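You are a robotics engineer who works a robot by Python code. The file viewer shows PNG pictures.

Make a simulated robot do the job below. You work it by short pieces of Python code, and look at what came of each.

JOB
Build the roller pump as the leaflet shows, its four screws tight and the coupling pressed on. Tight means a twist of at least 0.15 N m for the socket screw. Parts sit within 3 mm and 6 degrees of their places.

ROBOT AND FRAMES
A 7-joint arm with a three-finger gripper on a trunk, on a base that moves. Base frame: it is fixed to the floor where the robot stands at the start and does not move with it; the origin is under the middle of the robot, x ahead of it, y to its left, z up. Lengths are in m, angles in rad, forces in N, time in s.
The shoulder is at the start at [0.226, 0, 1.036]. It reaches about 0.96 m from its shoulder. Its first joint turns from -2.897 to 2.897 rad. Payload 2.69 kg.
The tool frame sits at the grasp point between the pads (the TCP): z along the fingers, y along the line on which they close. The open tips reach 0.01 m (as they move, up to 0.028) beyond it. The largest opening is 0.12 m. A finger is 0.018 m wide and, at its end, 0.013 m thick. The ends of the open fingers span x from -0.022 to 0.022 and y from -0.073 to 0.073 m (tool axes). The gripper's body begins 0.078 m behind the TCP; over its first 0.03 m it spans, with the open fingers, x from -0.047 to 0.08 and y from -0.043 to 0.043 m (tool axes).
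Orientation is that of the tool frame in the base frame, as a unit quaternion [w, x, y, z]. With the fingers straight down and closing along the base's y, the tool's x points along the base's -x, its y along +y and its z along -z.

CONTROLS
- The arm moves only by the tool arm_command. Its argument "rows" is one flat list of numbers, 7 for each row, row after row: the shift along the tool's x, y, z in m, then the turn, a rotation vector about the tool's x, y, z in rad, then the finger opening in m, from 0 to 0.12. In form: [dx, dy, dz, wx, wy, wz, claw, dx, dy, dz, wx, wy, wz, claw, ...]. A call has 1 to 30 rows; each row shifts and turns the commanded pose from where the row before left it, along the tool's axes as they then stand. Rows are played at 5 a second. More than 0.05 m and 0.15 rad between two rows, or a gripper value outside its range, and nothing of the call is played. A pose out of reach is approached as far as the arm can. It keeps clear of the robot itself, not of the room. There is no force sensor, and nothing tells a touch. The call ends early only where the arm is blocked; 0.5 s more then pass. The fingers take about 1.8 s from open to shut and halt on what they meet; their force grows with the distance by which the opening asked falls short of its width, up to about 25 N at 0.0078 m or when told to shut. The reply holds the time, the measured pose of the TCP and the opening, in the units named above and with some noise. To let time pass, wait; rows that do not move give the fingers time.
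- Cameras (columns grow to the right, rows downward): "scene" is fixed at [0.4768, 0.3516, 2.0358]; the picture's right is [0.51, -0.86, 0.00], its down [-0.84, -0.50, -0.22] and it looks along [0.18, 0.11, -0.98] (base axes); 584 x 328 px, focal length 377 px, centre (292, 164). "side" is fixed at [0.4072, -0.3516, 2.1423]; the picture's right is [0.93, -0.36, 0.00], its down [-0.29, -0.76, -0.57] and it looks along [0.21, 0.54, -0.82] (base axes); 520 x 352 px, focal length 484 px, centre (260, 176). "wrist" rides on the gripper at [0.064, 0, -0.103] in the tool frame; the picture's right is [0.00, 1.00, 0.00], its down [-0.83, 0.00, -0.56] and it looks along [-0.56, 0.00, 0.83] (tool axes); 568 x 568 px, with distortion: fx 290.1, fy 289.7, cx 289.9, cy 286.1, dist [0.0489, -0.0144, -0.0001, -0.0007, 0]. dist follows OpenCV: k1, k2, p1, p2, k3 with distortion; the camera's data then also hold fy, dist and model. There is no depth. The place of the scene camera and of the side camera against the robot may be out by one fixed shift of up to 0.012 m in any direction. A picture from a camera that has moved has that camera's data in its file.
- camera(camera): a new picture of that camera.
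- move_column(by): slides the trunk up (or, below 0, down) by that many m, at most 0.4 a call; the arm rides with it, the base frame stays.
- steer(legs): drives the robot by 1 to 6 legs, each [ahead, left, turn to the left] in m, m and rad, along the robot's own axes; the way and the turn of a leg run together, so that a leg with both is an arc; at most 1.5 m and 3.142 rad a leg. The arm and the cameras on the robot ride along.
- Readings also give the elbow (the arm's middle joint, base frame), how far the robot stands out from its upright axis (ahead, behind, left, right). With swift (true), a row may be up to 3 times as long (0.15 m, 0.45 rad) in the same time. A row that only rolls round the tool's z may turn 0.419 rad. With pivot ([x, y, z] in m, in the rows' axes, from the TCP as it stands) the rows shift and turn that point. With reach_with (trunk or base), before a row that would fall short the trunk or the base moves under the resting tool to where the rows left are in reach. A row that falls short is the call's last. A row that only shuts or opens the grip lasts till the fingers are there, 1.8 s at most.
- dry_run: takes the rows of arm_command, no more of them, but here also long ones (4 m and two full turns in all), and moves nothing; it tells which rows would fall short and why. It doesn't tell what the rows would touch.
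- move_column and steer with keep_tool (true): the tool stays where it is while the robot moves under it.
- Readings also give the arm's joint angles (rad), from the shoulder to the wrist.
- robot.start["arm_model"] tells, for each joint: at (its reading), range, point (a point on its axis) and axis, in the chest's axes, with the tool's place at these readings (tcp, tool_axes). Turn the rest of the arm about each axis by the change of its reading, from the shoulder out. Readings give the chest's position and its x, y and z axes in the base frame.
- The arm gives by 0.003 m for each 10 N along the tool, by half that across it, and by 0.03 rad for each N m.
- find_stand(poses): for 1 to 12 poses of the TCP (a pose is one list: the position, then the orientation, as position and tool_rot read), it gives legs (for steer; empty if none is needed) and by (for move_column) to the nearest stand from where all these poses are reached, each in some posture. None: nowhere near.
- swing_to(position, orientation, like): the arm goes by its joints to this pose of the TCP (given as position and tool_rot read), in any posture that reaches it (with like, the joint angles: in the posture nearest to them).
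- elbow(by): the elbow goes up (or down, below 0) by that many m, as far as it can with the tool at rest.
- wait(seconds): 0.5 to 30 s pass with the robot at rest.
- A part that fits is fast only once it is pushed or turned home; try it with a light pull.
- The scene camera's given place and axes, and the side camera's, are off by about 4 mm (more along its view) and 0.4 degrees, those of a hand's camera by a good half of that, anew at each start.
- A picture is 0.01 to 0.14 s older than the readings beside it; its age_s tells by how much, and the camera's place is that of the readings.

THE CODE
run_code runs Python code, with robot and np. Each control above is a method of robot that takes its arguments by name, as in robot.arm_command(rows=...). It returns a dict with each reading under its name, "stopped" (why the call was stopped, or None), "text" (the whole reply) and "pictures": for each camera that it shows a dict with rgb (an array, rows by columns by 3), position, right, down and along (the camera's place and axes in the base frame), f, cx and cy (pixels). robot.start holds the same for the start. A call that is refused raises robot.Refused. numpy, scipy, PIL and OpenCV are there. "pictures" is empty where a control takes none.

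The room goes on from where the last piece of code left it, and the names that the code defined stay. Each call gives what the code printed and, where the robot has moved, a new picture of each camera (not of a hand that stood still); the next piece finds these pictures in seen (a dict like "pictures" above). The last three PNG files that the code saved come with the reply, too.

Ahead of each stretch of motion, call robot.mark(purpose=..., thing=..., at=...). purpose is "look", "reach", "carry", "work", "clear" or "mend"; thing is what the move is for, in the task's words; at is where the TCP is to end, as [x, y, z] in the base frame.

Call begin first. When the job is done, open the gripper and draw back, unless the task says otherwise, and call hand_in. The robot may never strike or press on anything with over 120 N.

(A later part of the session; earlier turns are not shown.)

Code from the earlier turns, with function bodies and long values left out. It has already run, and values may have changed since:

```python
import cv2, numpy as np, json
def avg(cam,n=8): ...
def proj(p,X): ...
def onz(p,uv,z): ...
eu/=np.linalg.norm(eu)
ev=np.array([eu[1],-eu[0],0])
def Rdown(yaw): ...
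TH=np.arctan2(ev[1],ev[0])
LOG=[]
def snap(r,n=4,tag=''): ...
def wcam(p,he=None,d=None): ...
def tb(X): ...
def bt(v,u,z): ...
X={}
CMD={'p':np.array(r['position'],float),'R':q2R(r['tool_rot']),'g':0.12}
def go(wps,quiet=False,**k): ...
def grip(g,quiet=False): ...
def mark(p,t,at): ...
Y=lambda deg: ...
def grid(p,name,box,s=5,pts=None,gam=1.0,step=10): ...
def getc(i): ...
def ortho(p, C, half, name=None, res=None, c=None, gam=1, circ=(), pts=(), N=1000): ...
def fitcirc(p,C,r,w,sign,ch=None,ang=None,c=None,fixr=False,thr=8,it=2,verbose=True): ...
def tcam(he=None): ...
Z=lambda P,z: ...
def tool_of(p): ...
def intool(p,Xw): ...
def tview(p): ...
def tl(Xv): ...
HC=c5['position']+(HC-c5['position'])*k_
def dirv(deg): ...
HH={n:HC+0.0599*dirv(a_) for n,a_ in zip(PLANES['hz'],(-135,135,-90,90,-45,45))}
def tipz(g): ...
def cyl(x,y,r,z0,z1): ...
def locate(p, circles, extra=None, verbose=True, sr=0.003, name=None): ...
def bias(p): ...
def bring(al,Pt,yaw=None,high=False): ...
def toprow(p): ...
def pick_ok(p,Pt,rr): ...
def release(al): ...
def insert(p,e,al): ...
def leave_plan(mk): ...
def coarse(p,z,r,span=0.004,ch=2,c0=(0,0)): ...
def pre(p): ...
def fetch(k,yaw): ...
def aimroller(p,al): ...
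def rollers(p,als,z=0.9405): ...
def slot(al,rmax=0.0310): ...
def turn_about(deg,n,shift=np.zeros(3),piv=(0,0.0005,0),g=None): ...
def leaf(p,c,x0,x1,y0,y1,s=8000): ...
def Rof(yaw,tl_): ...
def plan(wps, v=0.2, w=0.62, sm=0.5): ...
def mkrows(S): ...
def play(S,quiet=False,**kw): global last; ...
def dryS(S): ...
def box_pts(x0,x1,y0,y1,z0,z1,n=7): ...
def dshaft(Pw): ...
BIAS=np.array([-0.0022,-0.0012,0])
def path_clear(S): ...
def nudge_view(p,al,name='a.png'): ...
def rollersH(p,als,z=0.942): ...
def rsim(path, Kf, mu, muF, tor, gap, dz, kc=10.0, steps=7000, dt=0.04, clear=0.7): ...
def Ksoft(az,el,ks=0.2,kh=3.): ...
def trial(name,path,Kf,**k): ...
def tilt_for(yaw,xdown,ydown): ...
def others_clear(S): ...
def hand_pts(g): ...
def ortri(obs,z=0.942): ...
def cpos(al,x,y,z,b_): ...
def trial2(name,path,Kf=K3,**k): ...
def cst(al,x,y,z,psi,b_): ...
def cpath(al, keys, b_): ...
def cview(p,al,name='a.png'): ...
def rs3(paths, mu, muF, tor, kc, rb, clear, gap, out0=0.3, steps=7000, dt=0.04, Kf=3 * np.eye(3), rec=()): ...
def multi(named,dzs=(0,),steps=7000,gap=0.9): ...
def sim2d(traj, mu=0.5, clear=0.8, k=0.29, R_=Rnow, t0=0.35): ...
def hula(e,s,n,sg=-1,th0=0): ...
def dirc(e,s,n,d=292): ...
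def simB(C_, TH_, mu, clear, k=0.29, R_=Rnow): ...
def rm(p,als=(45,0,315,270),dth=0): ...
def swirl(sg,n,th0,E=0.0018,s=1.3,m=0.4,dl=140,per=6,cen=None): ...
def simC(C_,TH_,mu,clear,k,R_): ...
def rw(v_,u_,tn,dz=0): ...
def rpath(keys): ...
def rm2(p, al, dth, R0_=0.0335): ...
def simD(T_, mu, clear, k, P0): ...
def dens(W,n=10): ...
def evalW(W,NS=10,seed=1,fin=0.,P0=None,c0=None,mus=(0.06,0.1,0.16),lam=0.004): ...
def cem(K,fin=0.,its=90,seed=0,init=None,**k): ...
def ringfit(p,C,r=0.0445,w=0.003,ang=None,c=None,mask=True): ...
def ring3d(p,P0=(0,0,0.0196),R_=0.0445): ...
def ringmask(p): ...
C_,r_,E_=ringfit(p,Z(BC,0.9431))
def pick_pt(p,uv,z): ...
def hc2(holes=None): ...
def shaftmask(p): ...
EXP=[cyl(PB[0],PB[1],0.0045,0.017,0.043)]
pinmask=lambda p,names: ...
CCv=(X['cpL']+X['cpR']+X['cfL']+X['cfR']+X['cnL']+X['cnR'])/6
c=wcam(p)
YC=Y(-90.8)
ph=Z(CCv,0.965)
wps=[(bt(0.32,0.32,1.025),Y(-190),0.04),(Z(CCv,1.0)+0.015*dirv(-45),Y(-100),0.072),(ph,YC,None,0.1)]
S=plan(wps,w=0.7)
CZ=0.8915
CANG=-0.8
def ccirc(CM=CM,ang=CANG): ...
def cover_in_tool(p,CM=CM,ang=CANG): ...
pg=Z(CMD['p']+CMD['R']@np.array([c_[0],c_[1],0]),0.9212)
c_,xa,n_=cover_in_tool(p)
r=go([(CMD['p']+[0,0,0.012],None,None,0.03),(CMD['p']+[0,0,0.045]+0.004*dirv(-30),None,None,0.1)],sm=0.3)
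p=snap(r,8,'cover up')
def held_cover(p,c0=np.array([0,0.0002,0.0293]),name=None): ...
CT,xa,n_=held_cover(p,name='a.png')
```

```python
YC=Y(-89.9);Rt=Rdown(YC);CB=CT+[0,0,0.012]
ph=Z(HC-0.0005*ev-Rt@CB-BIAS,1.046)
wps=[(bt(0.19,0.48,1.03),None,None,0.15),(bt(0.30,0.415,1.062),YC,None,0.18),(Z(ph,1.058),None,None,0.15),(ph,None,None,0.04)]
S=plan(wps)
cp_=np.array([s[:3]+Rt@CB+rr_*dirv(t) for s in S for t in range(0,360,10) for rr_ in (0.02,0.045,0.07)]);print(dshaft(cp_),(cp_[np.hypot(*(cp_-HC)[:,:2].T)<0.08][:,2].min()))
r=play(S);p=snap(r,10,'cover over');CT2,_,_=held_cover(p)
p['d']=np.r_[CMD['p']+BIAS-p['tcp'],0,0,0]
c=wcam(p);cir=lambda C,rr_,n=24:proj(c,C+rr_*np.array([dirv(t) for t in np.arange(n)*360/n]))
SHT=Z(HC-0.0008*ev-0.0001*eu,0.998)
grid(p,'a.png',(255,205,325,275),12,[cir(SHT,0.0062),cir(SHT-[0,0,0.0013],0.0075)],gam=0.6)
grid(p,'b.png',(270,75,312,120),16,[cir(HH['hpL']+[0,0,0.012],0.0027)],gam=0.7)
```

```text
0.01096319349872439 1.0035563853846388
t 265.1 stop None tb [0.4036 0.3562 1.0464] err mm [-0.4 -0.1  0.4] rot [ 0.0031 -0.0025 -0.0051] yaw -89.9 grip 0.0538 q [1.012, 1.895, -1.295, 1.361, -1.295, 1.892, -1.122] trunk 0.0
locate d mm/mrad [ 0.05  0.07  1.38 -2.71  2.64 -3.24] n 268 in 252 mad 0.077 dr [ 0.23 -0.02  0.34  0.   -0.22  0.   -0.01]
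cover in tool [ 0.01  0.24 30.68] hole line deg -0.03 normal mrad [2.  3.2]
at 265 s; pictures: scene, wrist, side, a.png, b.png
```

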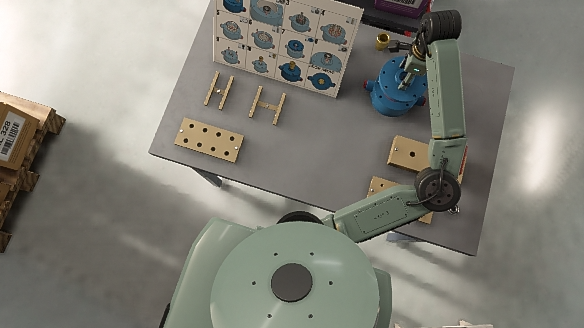

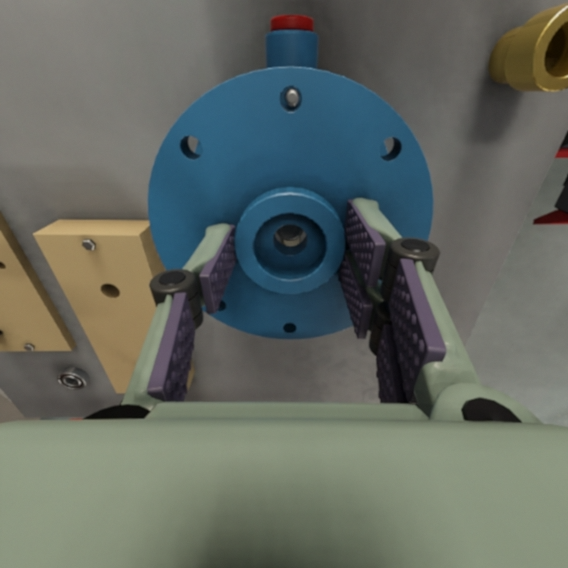

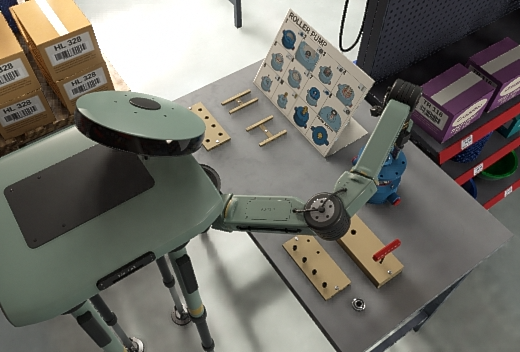

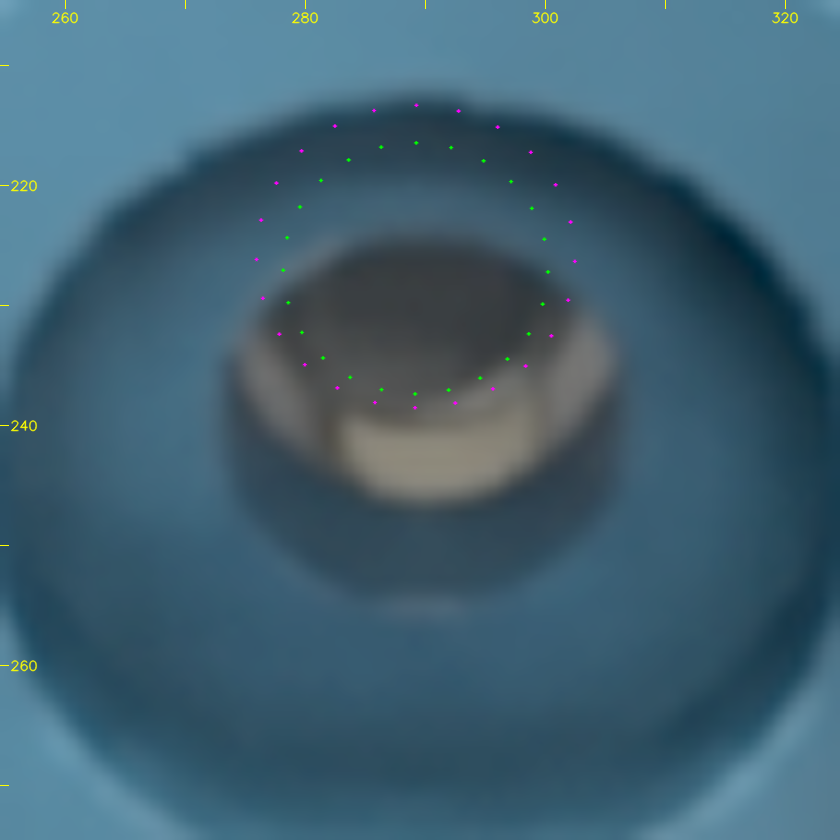

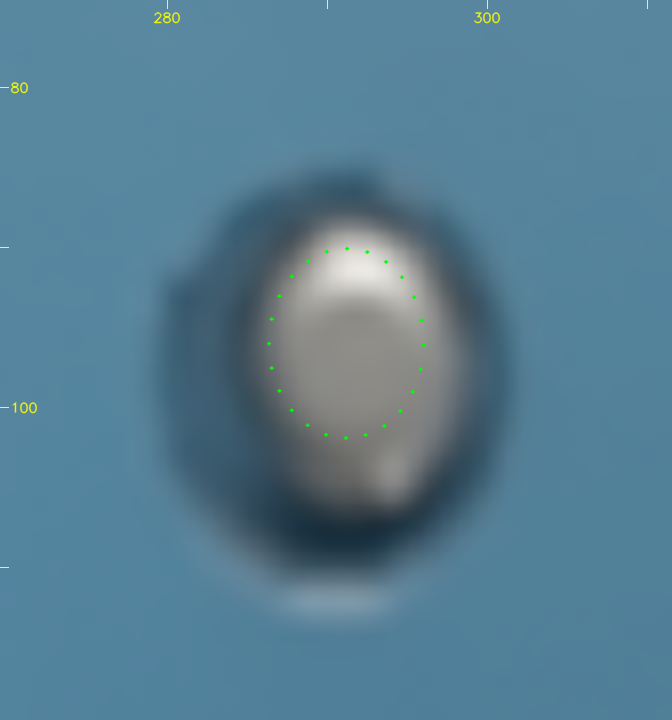

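```python
pd=CMD['p']-0.0007*eu+0.0001*ev
r=go([(pd+[0,0,-0.002],None,None,0.015),(pd+[0,0,-0.015],None,None,0.025)],sm=0.25)
p=snap(r,6,'cover on shaft');held_cover(p)
if abs(r['position'][2]-CMD['p'][2])<0.003:
    r=go([(Z(pd+0.0003*ev,1.0025),None,None,0.045)],sm=0.3)
    p=snap(r,10,'cover over pins');CT2,_,_=held_cover(p)
p['d']=np.r_[CMD['p']+BIAS+0.0007*eu-p['tcp'],0,0,0];c=wcam(p)
ct=lambda C,rr_,n=24:proj(tcam(),np.array(C)+rr_*np.array([[np.cos(t),np.sin(t),0] for t in np.arange(n)*6.283/n]))
grid(p,'a.png',(250,215,330,300),10,[cir(SHT,0.0062)],gam=0.6)
grid(p,'b.png',(270,75,312,120),16,[cir(HH['hpL']+[0,0,0.012],0.0027),ct(CT2+[0.0599,0,0.012],0.0044),ct(CT2+[0.0599,0,0.0155],0.0027)],gam=0.7)
```

```text
t 266.5 stop None tb [0.4025 0.3543 1.0309] err mm [-1.3 -1.5 -0.1] rot [ 0.0031 -0.0025 -0.0051] yaw -89.9 grip 0.0538 q [1.026, 1.874, -1.307, 1.391, -1.306, 1.871, -1.114] trunk 0.0
locate d mm/mrad [ 0.06  0.05  1.34 -2.53  2.49 -3.36] n 268 in 246 mad 0.08 dr [ 0.25 -0.01  0.33 -0.   -0.19  0.   -0.01]
cover in tool [ 0.02  0.22 30.64] hole line deg -0.03 normal mrad [1.9 3. ]
t 267.9 stop None tb [0.4022 0.3554 1.0021] err mm [-2.1 -0.6 -0.4] rot [ 0.0031 -0.0025 -0.0051] yaw -89.9 grip 0.0538 q [1.04, 1.834, -1.332, 1.442, -1.33, 1.831, -1.094] trunk 0.0
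locate d mm/mrad [ 0.13  0.14  1.3  -4.71  4.04 -3.95] n 268 in 255 mad 0.058 dr [ 0.22 -0.07  0.24 -0.   -0.22 -0.   -0.02]
cover in tool [ 0.01  0.19 30.6 ] hole line deg -0.07 normal mrad [3.7 5. ]
at 268 s; pictures: scene, wrist, side, a.png, b.png
```

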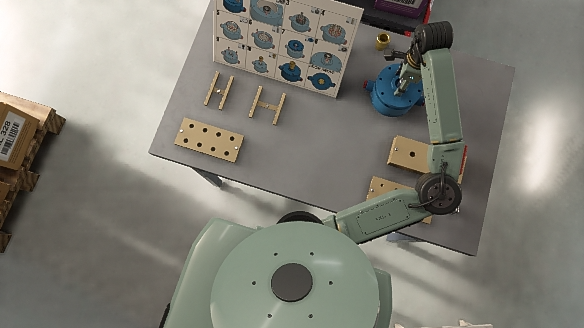

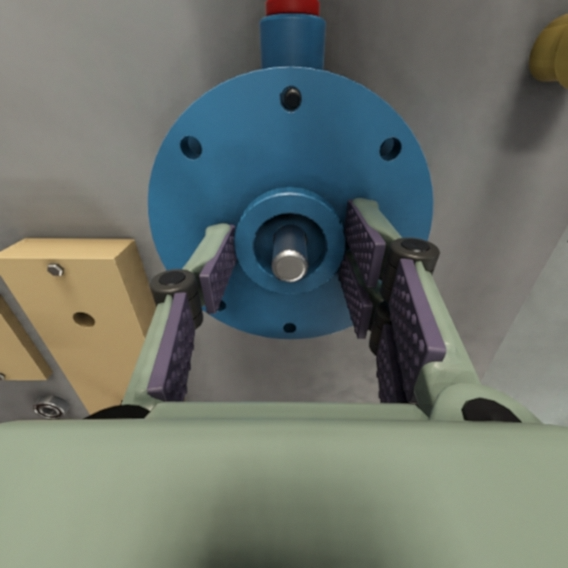

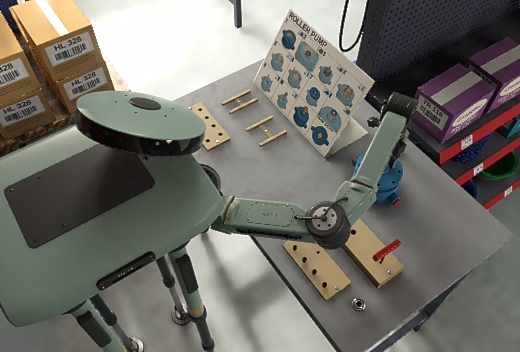

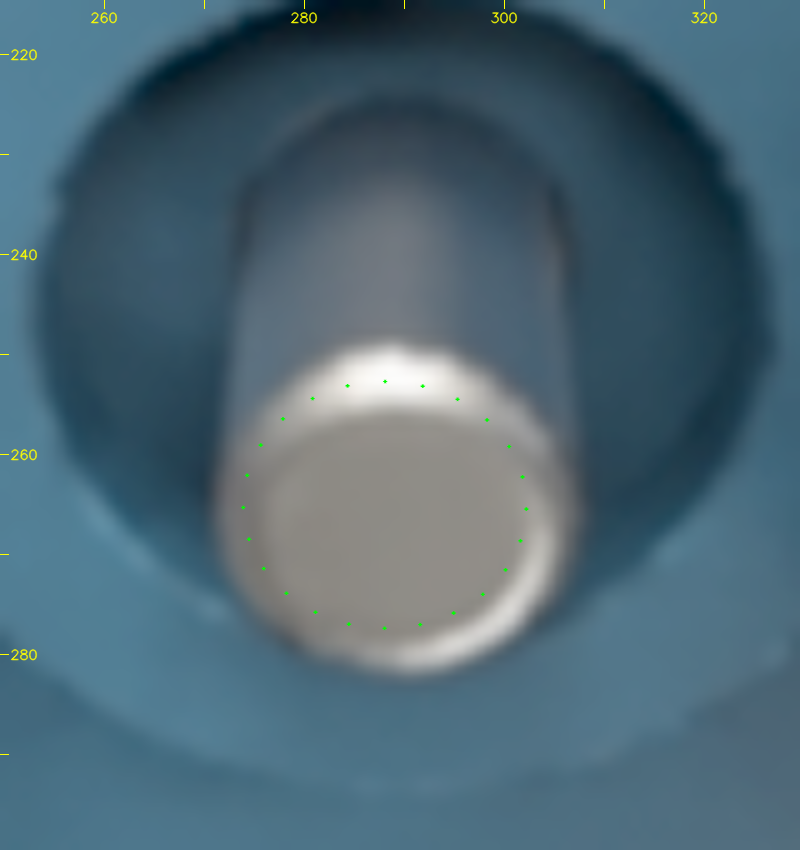

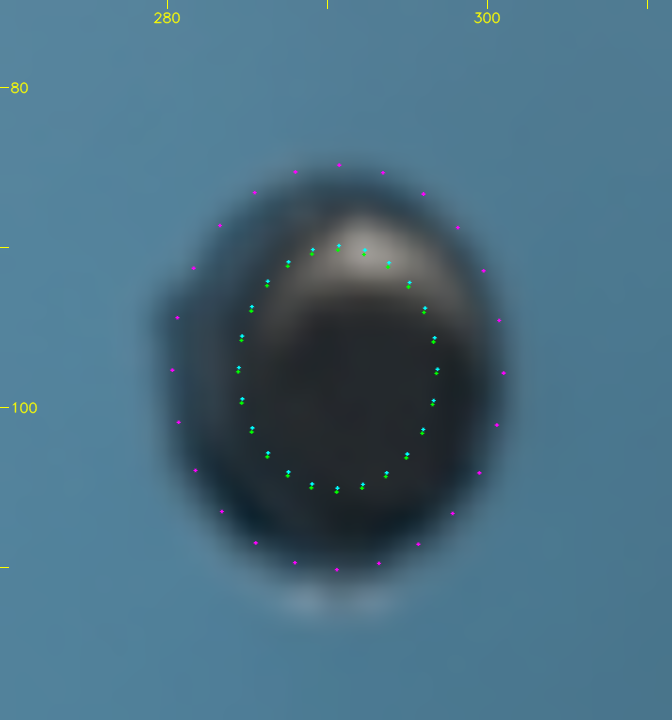

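```python
pd=CMD['p']+0.0007*ev-0.0004*eu
r=go([(pd+[0,0,-0.001],None,None,0.01),(pd+[0,0,-0.0085],None,None,0.015)],sm=0.2)
p=snap(r,6,'cover on pins');CT2,_,n_=held_cover(p)
if abs(r['position'][2]-CMD['p'][2])<0.002 and np.abs(n_[:2]).max()<0.012:
    r=go([(Z(pd,0.9845),None,None,0.02)],sm=0.2)
    p=snap(r,10,'cover down');CT2,_,_=held_cover(p)
grid(p,'a.png',(140,55,440,345),3,gam=0.7)
```

```text
t 269.4 stop None tb [0.4033 0.3544 0.9926] err mm [-1.6 -1.  -1.4] rot [ 0.0031 -0.0025 -0.0051] yaw -89.9 grip 0.0538 q [1.045, 1.824, -1.34, 1.454, -1.339, 1.819, -1.094] trunk 0.0
locate d mm/mrad [ 0.12  0.23  1.36 -5.83  3.29 -3.79] n 268 in 257 mad 0.064 dr [ 0.19 -0.14  0.24  0.   -0.21  0.   -0.  ]
cover in tool [-0.04  0.17 30.66] hole line deg -0.06 normal mrad [4.9 4.5]
t 270.6 stop None tb [0.4033 0.3553 0.9864] err mm [-1.8 -0.1  1.9] rot [ 0.0044 -0.0009 -0.0051] yaw -89.9 grip 0.0538 q [1.047, 1.813, -1.347, 1.463, -1.346, 1.808, -1.091] trunk 0.0
locate d mm/mrad [-0.25 -0.03  1.53  2.88 -5.18 -4.32] n 267 in 244 mad 0.066 dr [ 0.17  0.06  0.23 -0.    0.4   0.   -0.02]
cover in tool [-0.07  0.27 30.83] hole line deg -0.09 normal mrad [-1.6 -5.7]
at 271 s; pictures: scene, wrist, side, a.png
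```

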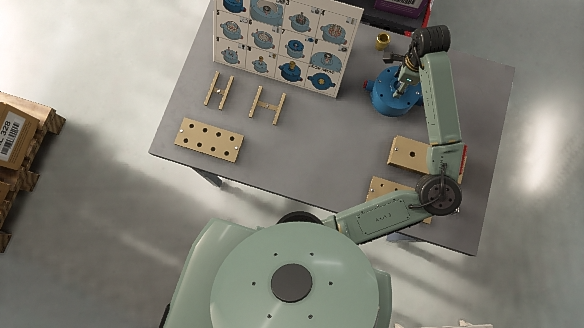

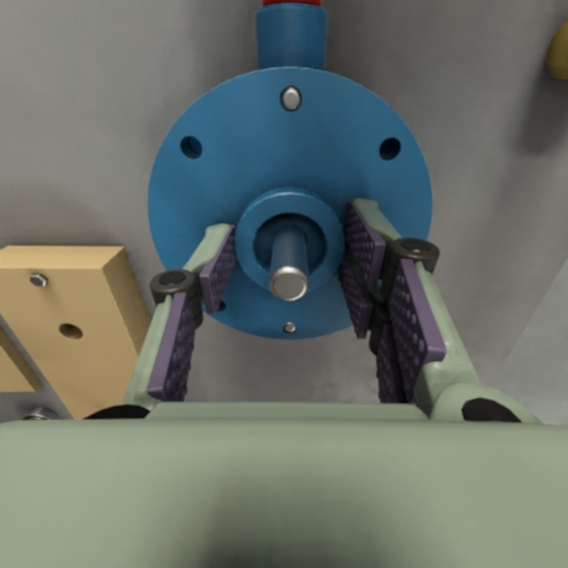

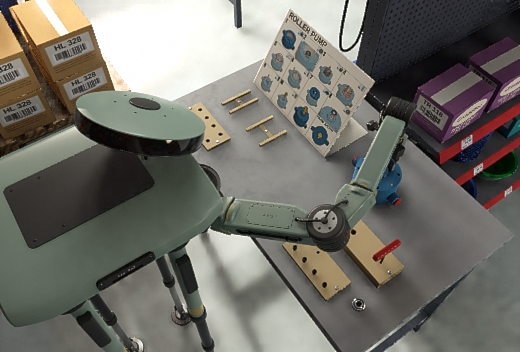

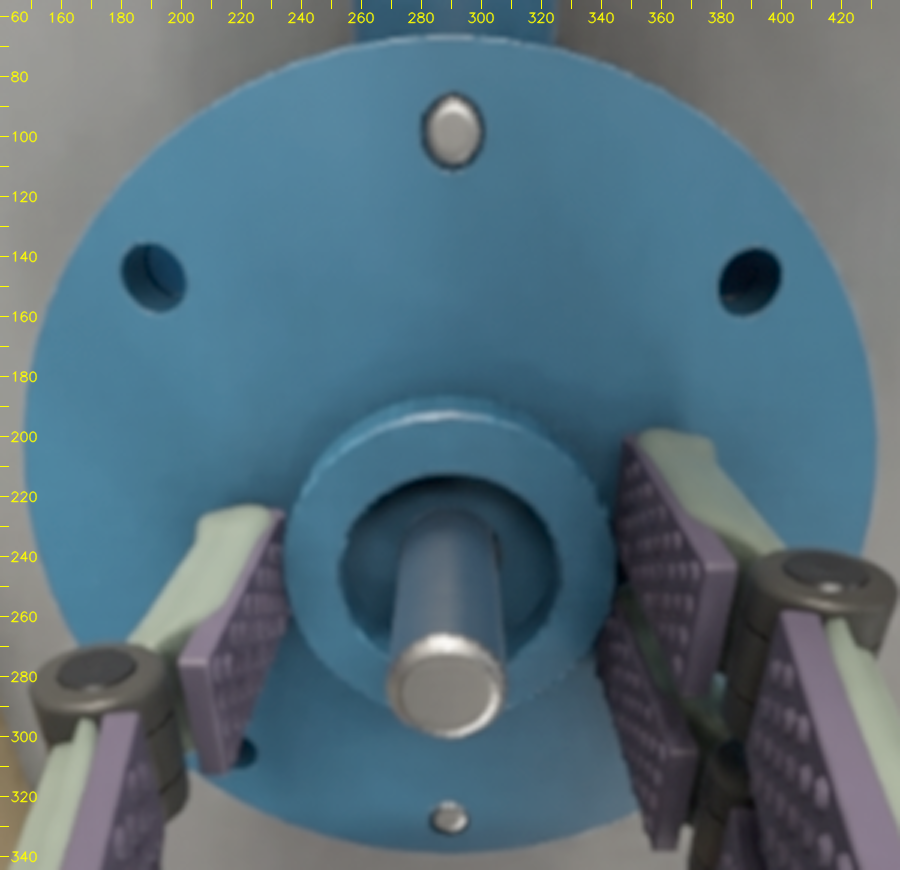

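```python
mark('clear','cover',Z(CMD['p'],1.04))
r=go([(CMD['p']+[0,0,0.002],None,0.062),(Z(CMD['p'],1.04),None,0.062,0.1)],sm=0.25);p=snap(r,8,'cover free')
CZ2=0.9563;CM2=Z(HC,CZ2)
def cc2(skip=()): return [(CM2+0.0599*dirv(t-0.16),0.00425,0.0025,1,2) for t in (45,135,225,315) if t not in skip]+[(CM2,0.0697,0.0025,0,(-1,0,1))]
locate(p,cc2(),shaftmask(p),name='b.png');print('bias',np.round(bias(p)*1e3,2))
sd_=avg('side',8);c=getc('SD');B2=bt(0.105,0.085,0.8898)
uv=proj(c,B2);grid(sd_,'a.png',(uv[0]-45,uv[1]-75,uv[0]+55,uv[1]+25),9,[proj(c,B2+0.0175*np.array([dirv(t) for t in range(0,360,20)]))])
print({k:tb(X[k]) for k in ('bdB','bdT','bkFB','bkFT','bkNB','bkNT','bolt1','bolt2','brgB')})
```

```text
t 272.9 stop None tb [0.4032 0.3541 1.0385] err mm [-1.6 -1.3 -1.5] rot [ 0.0044 -0.0009 -0.0051] yaw -89.9 grip 0.0625 q [1.014, 1.885, -1.306, 1.367, -1.3, 1.88, -1.124] trunk 0.0
locate d mm/mrad [-0.54  0.8   0.55 -1.47 -1.1  -2.65] n 227 in 219 mad 0.063 dr [ 0.01  0.14 -0.01 -0.08  0.02]
bias [-2.13 -0.55 -0.95]
{'bdB': array([0.1306, 0.3455, 0.8797]), 'bdT': array([0.1303, 0.3449, 0.8892]), 'bkFB': array([0.2702, 0.3139, 0.8797]), 'bkFT': array([0.2704, 0.3135, 0.9125]), 'bkNB': array([0.1809, 0.3134, 0.8797]), 'bkNT': array([0.1806, 0.3128, 0.9142]), 'bolt1': array([0.086 , 0.336 , 0.8933]), 'bolt2': array([0.2255, 0.304 , 0.9173]), 'brgB': array([0.2306, 0.4463, 0.8896])}
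at 273 s; pictures: scene, wrist, side, b.png, a.png
```

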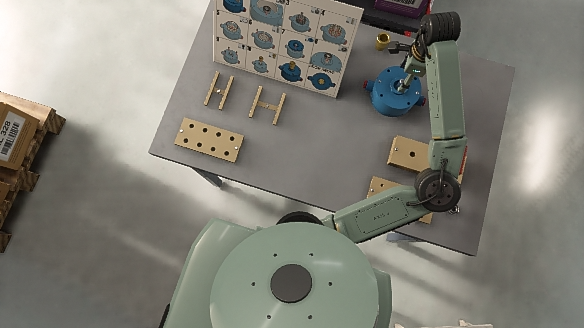

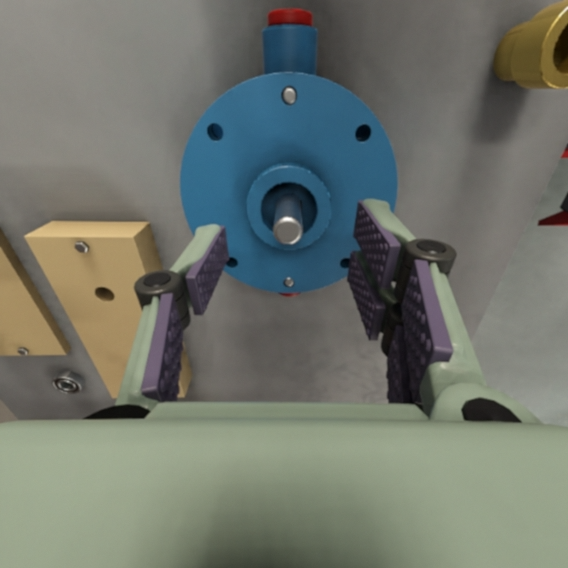

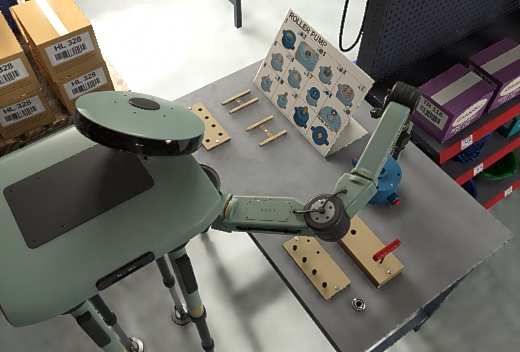

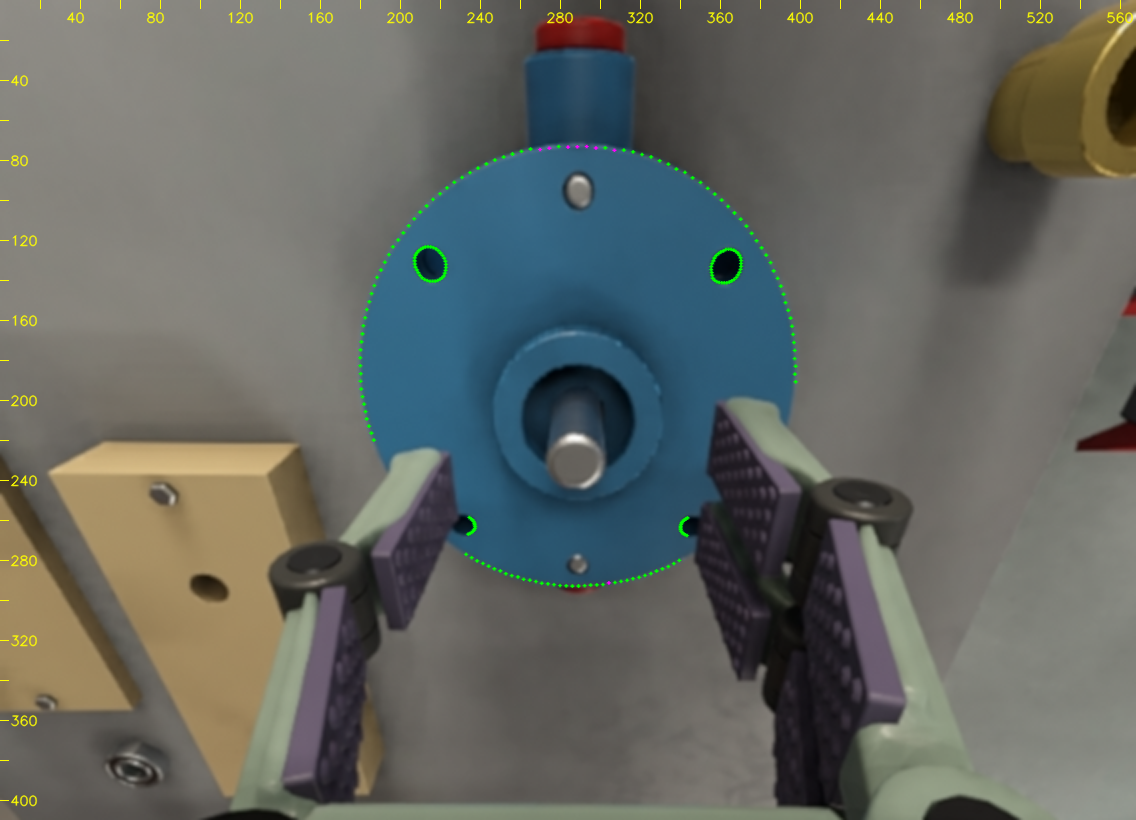

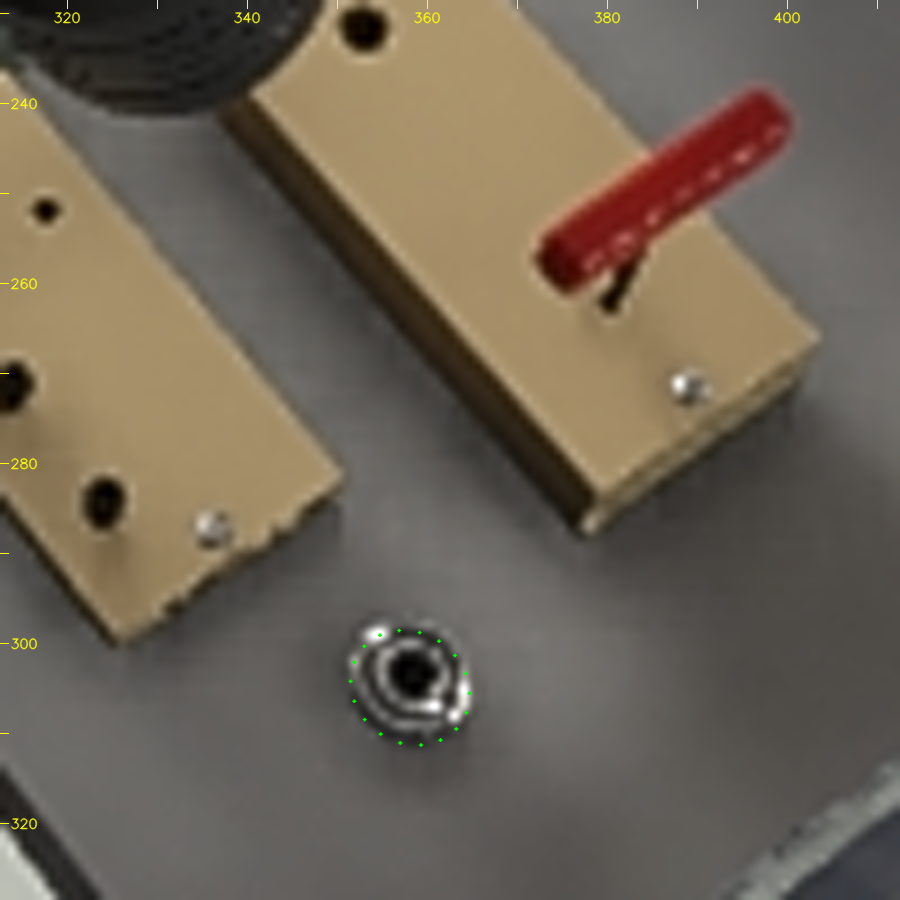

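```python
B2=onz(getc('SD'),(358.2,304),0.8898);print(tb(B2))
YB=Y(-100);Rt=Rdown(YB);ph=Z(B2,0.955)
wps=[(bt(0.34,0.31,1.06),None,None,0.2),(bt(0.14,0.15,1.06),YB,0.052,0.27),(Z(ph,1.02),None,None,0.2),(ph,None,None,0.13)]
S=plan(wps);dryS(S)
kp=np.array([bt(v_,0.137,1.0) for v_ in np.linspace(0.18,0.27,10)])
def key_clear(S): return min(np.linalg.norm((s[:3]+np.concatenate(list(hand_pts(s[4]).values()))@Rof(s[3],s[5:7]).T)[:,None]-kp,axis=2).min() for s in S)
print(key_clear(S),path_clear(S))
mark('reach','bearing',Z(B2,0.913))
r=play(S);p=snap(r,8,'b2 hover')
C_,r_,E_=fitcirc(p,B2,0.0172,0.003,0)
ortho(p,B2,0.03,'a.png',gam=0.8,circ=[(C_,r_)])
```

```text
[0.1069 0.0866 0.8898]
14 every row is in reach
0.017058762527943288 0.020392981338445332
Traceback (most recent call last):
  File "code142", line 10, in <module>
    r=play(S);p=snap(r,8,'b2 hover')
  File "code68", line 35, in play
    r=robot.arm_command(rows=[x for row in rows[i:i+30] for x in row],**kw)
Refused: row 5 steps farther than a row can; nothing moved
at 273 s; pictures: scene, wrist, side
```

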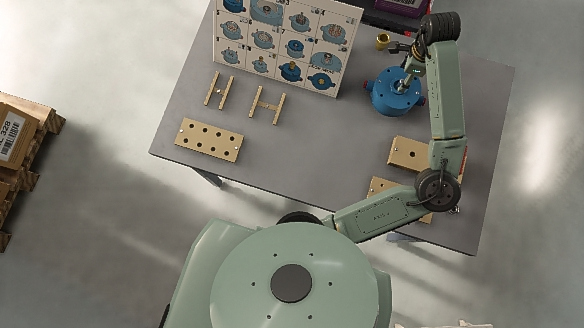

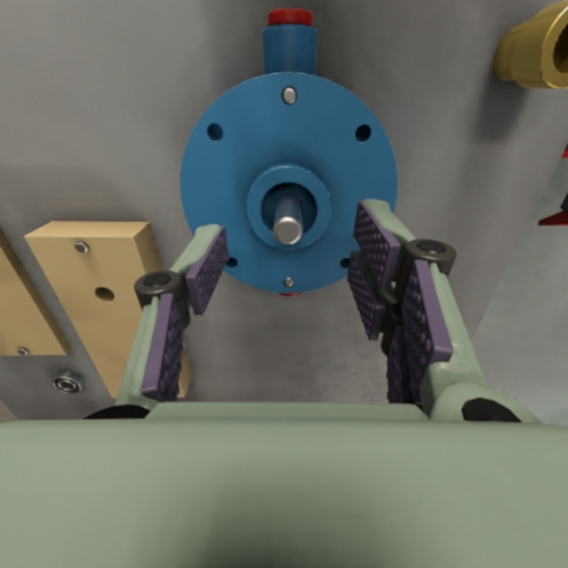

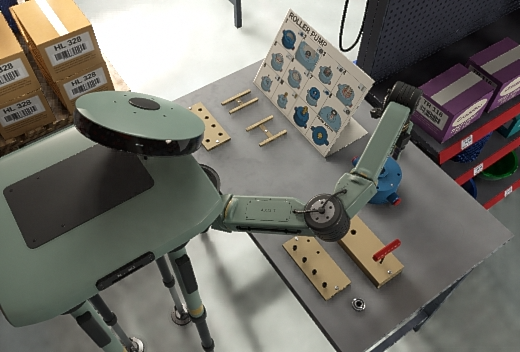

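```python
YB=Y(-72);Rt=Rdown(YB)
wps=[(bt(0.34,0.31,1.06),None,None,0.2),(bt(0.13,0.16,1.062),YB,0.052,0.245),(Z(ph,1.02),None,None,0.2),(ph,None,None,0.13)]
S=plan(wps);print(key_clear(S),key_clear(np.array([np.r_[Z(B2,0.912),YB,0.05,0,0]])));dryS(S)
r=play(S);p=snap(r,8,'b2 hover')
C_,r_,E_=fitcirc(p,B2,0.0172,0.003,0)
ortho(p,B2,0.03,'a.png',gam=0.8,circ=[(C_,r_)])
```

```text
0.026035910528189495 0.04228092147099704
15 every row is in reach
t 276.2 stop None tb [0.1047 0.0877 0.9539] err mm [-2.4  0.5 -1.1] rot [ 0.0045 -0.0002 -0.0005] yaw -72.0 grip 0.0527 q [2.0, 1.791, -1.349, 1.791, -1.3, 1.733, -2.039] trunk 0.0
circle [0.1065 0.0888 0.8898] r mm 15.79 n 90 in 40 mad 0.425
at 276 s; pictures: scene, wrist, side, a.png
```

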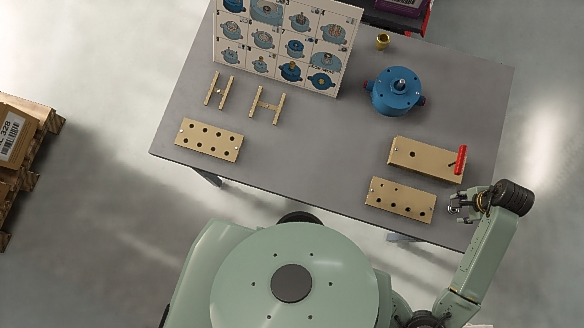

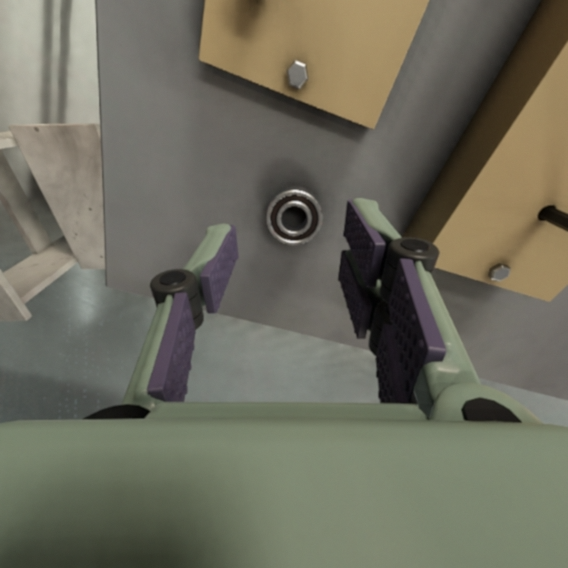

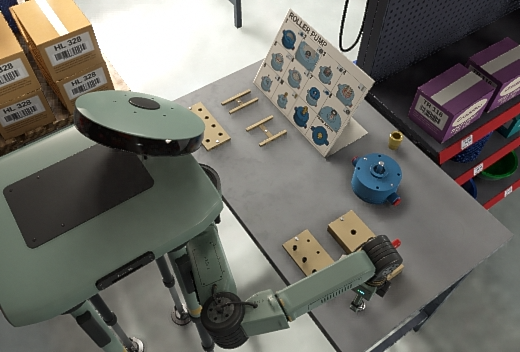

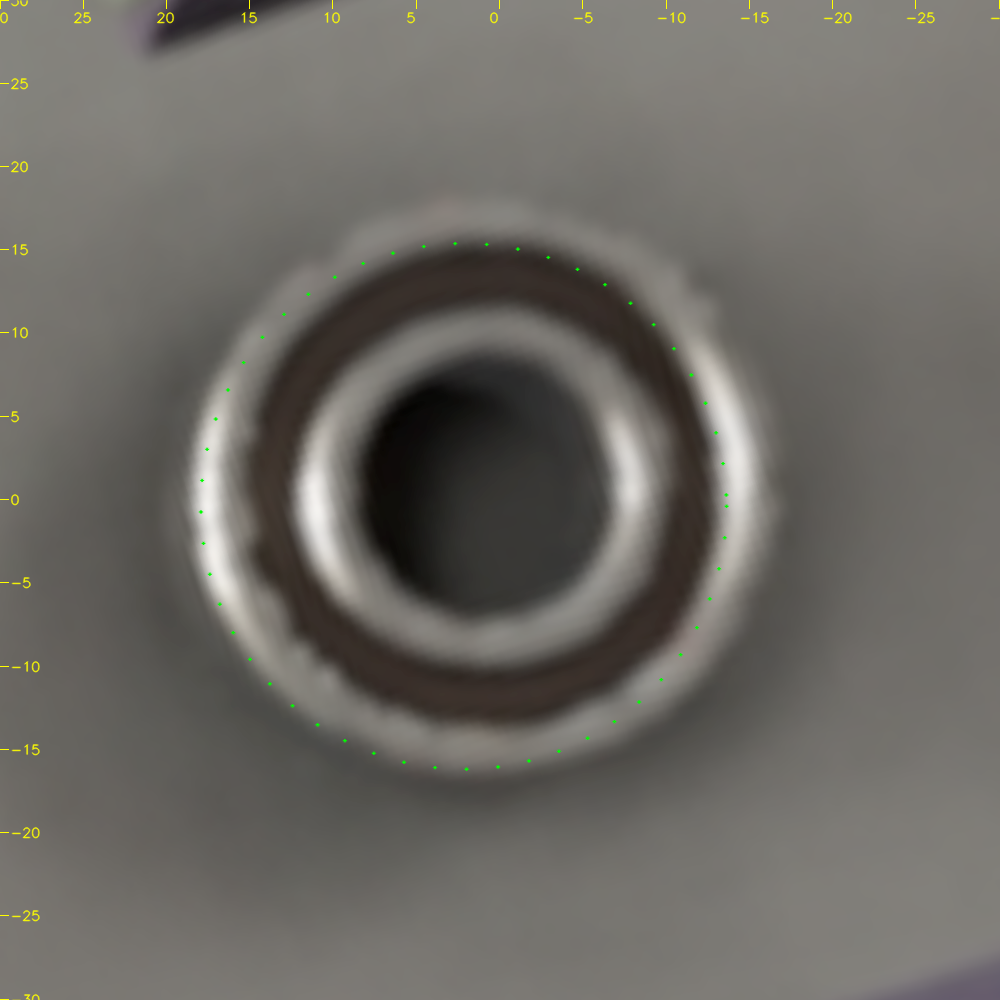

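```python
def bfit(p,C):
    C1,r1,_=fitcirc(p,C,0.0108,0.0015,-1,verbose=False);C2,r2,_=fitcirc(p,C1,0.0143,0.0015,1,verbose=False)
    Cm=(C1+C2)/2;print('bearing',tb(Cm),'r',round(r1*1e3,2),round(r2*1e3,2),'in tool',np.round(intool(p,Cm)*1e3,2));return Cm
B2=bfit(p,B2+0.0008*ev+0.0009*eu);it_=intool(p,B2)
pg=Z(CMD['p']+Rt@np.array([it_[0],it_[1]-0.0003,0]),0.9128)
r=go([(pg+[0,0,0.014],None,0.046,0.08),(pg,None,0.045,0.04)],sm=0.3);p=snap(r,8,'b2 pre');B2=bfit(p,B2)
grid(p,'a.png',(220,180,360,310),6,gam=0.8)
```

```text
bearing [0.1077 0.0876 0.8898] r 10.86 14.45 in tool [-1.23  2.66 64.1 ]
t 277.9 stop None tb [0.1066 0.0869 0.9123] err mm [-3.   0.1 -0.5] rot [ 0.0045 -0.0002 -0.0005] yaw -72.0 grip 0.0455 q [1.998, 1.738, -1.41, 1.824, -1.363, 1.681, -2.025] trunk 0.0
bearing [0.106  0.0876 0.8898] r 10.78 14.38 in tool [ 0.82 -0.42 22.5 ]
at 278 s; pictures: scene, wrist, side, a.png
```

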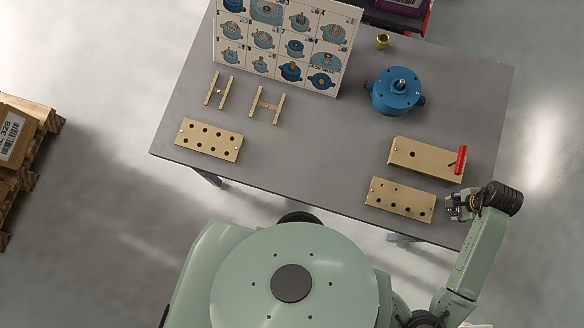

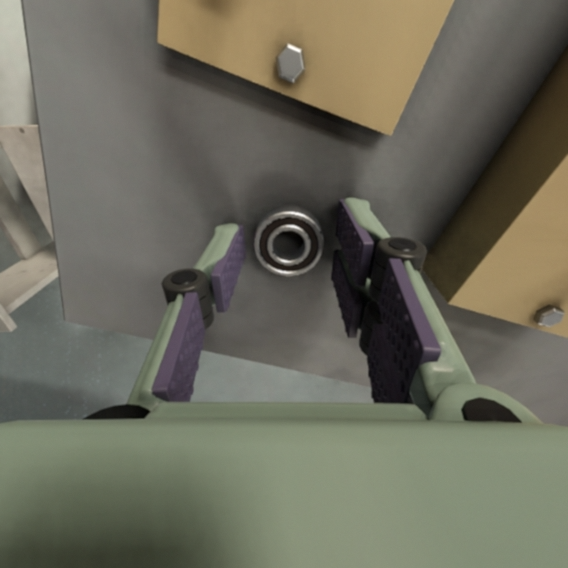

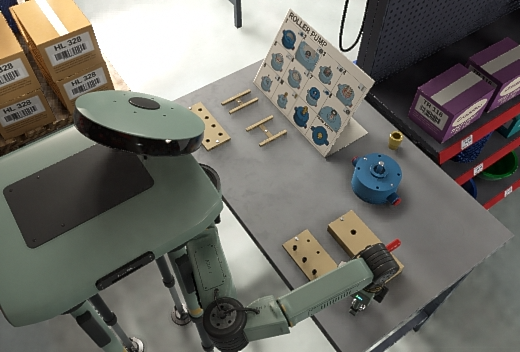

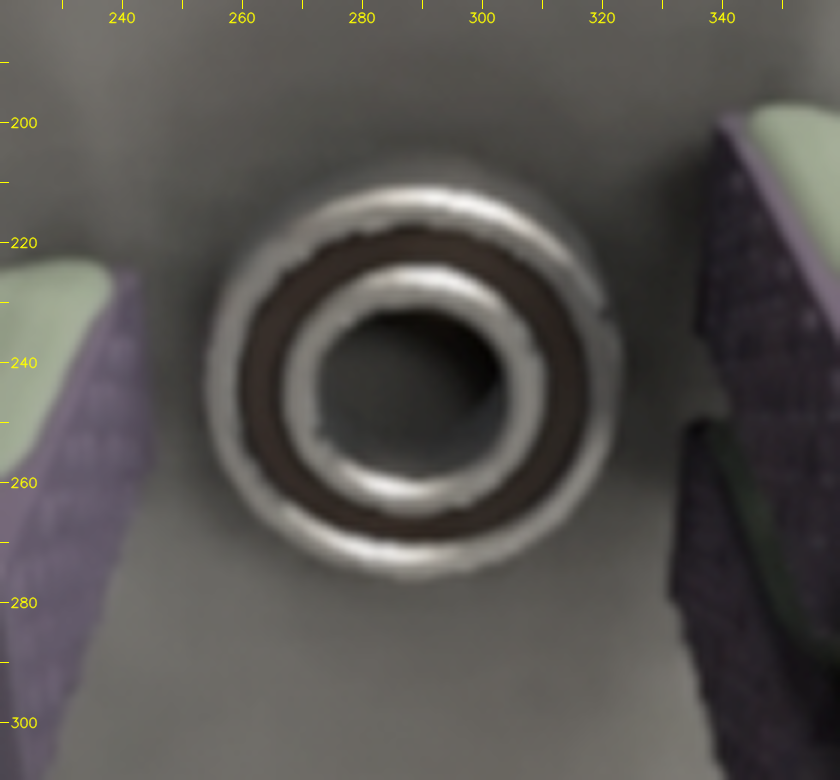

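```python
r=grip(0.026);pH=snap(r,6,'b2 held')
def btool(p,z=0.023):
    tv=tview(p);C=Rdown(TH)@np.array([0,0.0003,z]);C1,r1,_=fitcirc(tv,C,0.0108,0.0015,-1,verbose=False);C2,r2,_=fitcirc(tv,C1,0.0143,0.0015,1,verbose=False)
    o=tl((C1+C2)/2);print('bearing in tool',np.round(o*1e3,2),round(r1*1e3,2),round(r2*1e3,2));return o
BT=btool(pH)
YB2=Y(-90);Rt=Rdown(YB2);BB=BT+[0,0,0.01]
ph=Z(HC-0.0004*ev-Rt@BB-BIAS,1.036)
wps=[(CMD['p']+[0,0,0.02],None,None,0.08),(Z(CMD['p'],1.025),None,None,0.2),(bt(0.13,0.16,1.066),None,None,0.2),(bt(0.34,0.31,1.062),YB2,None,0.245),(Z(ph,1.052),None,None,0.18),(ph,None,None,0.05)]
S=plan(wps);print(key_clear(S))
mark('carry','bearing',Z(ph,0.995))
assert 0.03<r['grip_width']<0.037
r=play(S);p=snap(r,8,'b2 over');BT=btool(p)
EXB2=[cyl(0,0,0.019,0.022,0.034)]
locate(p,cc2(),shaftmask(p)+EXB2,name='b.png');print('bias',np.round(bias(p)*1e3,2),'axis in tool',np.round(intool(p,Z(HC,0.998))*1e3,2))
c=wcam(p);grid(p,'a.png',(250,200,330,280),10,[cir(Z(HC,0.998),0.0062)],gam=0.7)
```

```text
t 279.1 stop None tb [0.1066 0.0869 0.9123] err mm [-3.   0.1 -0.5] rot [ 0.0045 -0.0002 -0.0005] yaw -72.0 grip 0.0339 q [1.998, 1.738, -1.41, 1.824, -1.363, 1.682, -2.025] trunk 0.0
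bearing in tool [ 0.79  0.18 23.  ] 10.83 14.37
0.03153944168718703
t 283.0 stop None tb [0.4031 0.3551 1.0351] err mm [-1.  -0.6 -0.9] rot [ 0.      0.     -0.0062] yaw -90.0 grip 0.0339 q [1.037, 1.962, -1.401, 1.381, -1.21, 1.798, -1.14] trunk 0.0
bearing in tool [ 0.9   0.17 23.  ] 10.75 14.44
locate d mm/mrad [-1.83  0.94  1.22 -0.71 -1.08 -0.9 ] n 196 in 190 mad 0.058 dr [0.09 0.16 0.   0.   0.07]
bias [-2.84  0.39  0.32] axis in tool [-0.86  0.82 38.32]
at 283 s; pictures: scene, wrist, side, b.png, a.png
```

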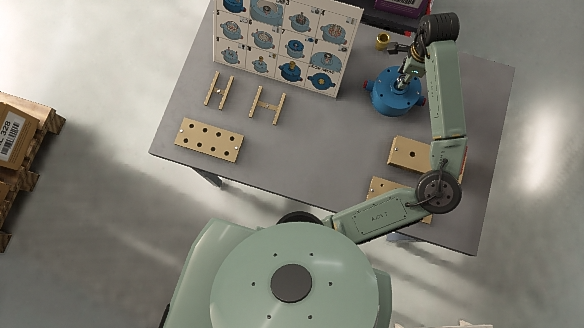

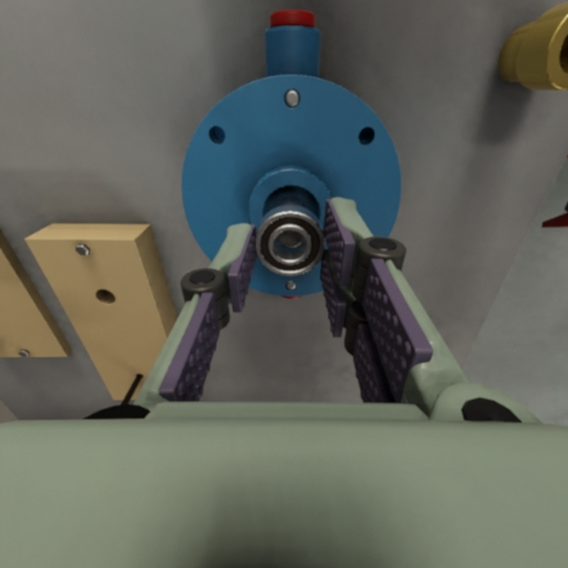

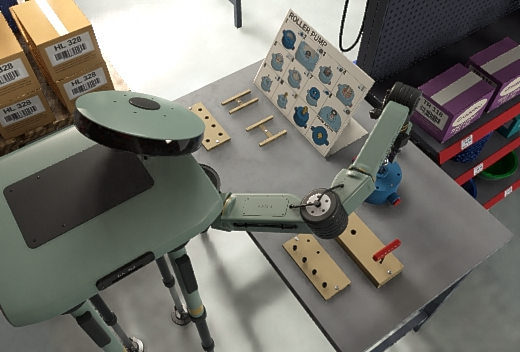

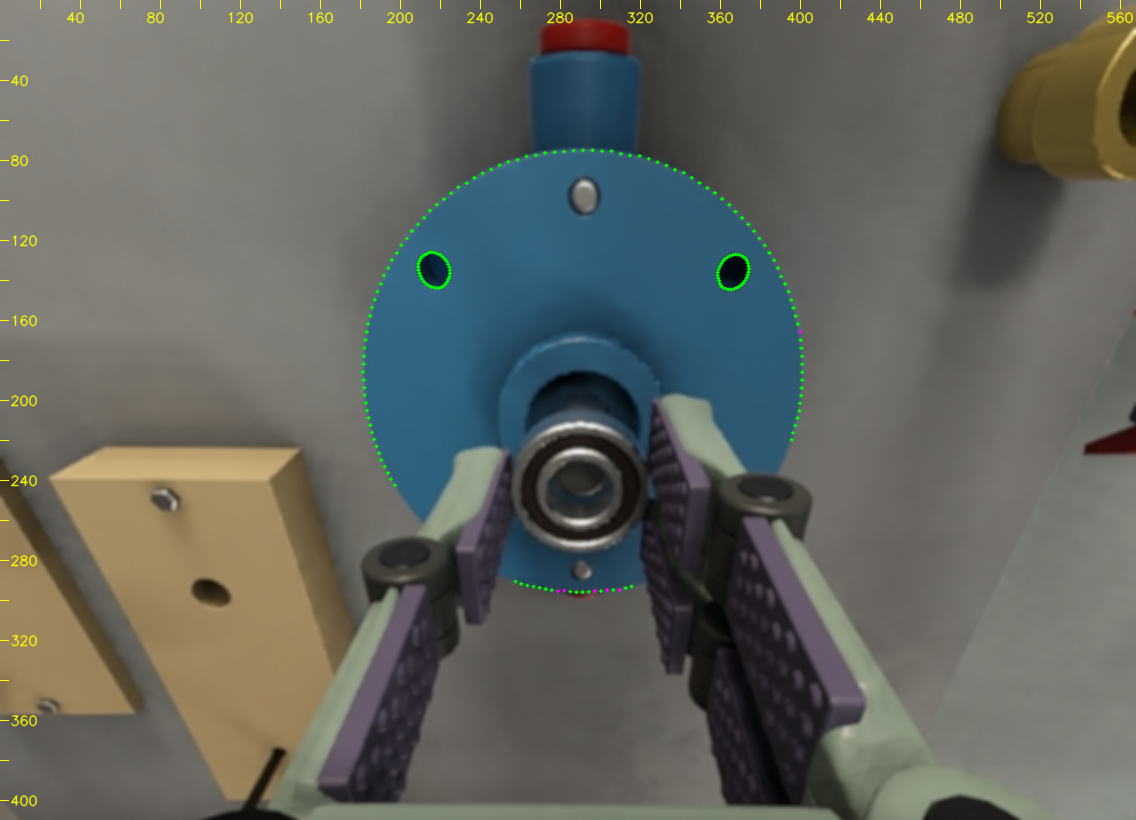

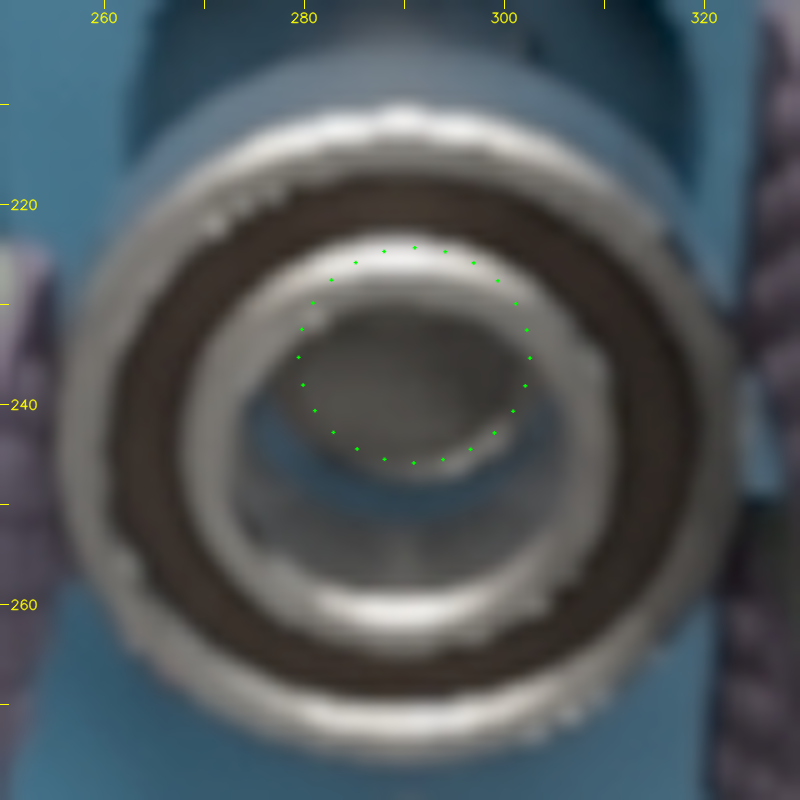

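```python
pd=CMD['p']+Rt@np.array([-0.0018,0.0003,0])
r=go([(pd+[0,0,-0.002],None,None,0.015),(pd+[0,0,-0.016],None,None,0.025)],sm=0.25)
p=snap(r,6,'b2 on shaft');BT2=btool(p)
if abs(r['position'][2]-CMD['p'][2])<0.003 and np.linalg.norm(BT2-BT)<0.0008:
    r=go([(Z(pd,1.0025),None,None,0.04)],sm=0.25)
    p=snap(r,8,'b2 over boss');BT2=btool(p)
locate(p,cc2(),shaftmask(p)+EXB2);print('bias',np.round(bias(p)*1e3,2),'axis in tool',np.round(intool(p,Z(HC,0.9663))*1e3,2))
c=wcam(p);grid(p,'a.png',(230,175,350,300),8,[cir(Z(HC,0.9663),0.0178,48)],gam=0.7)
```

```text
t 284.3 stop None tb [0.4044 0.3535 1.0205] err mm [-0.  -0.1  0.5] rot [ 0.0028  0.0003 -0.0033] yaw -90.0 grip 0.0339 q [1.045, 1.939, -1.414, 1.401, -1.223, 1.775, -1.14] trunk 0.0
bearing in tool [ 0.79  0.16 23.  ] 10.81 14.42
t 285.4 stop None tb [0.4041 0.354  1.0043] err mm [-0.5  0.3  1.8] rot [ 0.0016 -0.0012 -0.0049] yaw -90.0 grip 0.0339 q [1.058, 1.918, -1.426, 1.436, -1.239, 1.749, -1.127] trunk 0.0
bearing in tool [ 0.81  0.13 23.  ] 10.7 14.48
locate d mm/mrad [-2.22  0.31 -0.6   1.86 -0.8  -0.49] n 194 in 190 mad 0.056 dr [0.11 0.18 0.   0.   0.03]
bias [-2.73  0.64  1.2 ] axis in tool [ 0.57  0.27 37.41]
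at 285 s; pictures: scene, wrist, side, a.png
```

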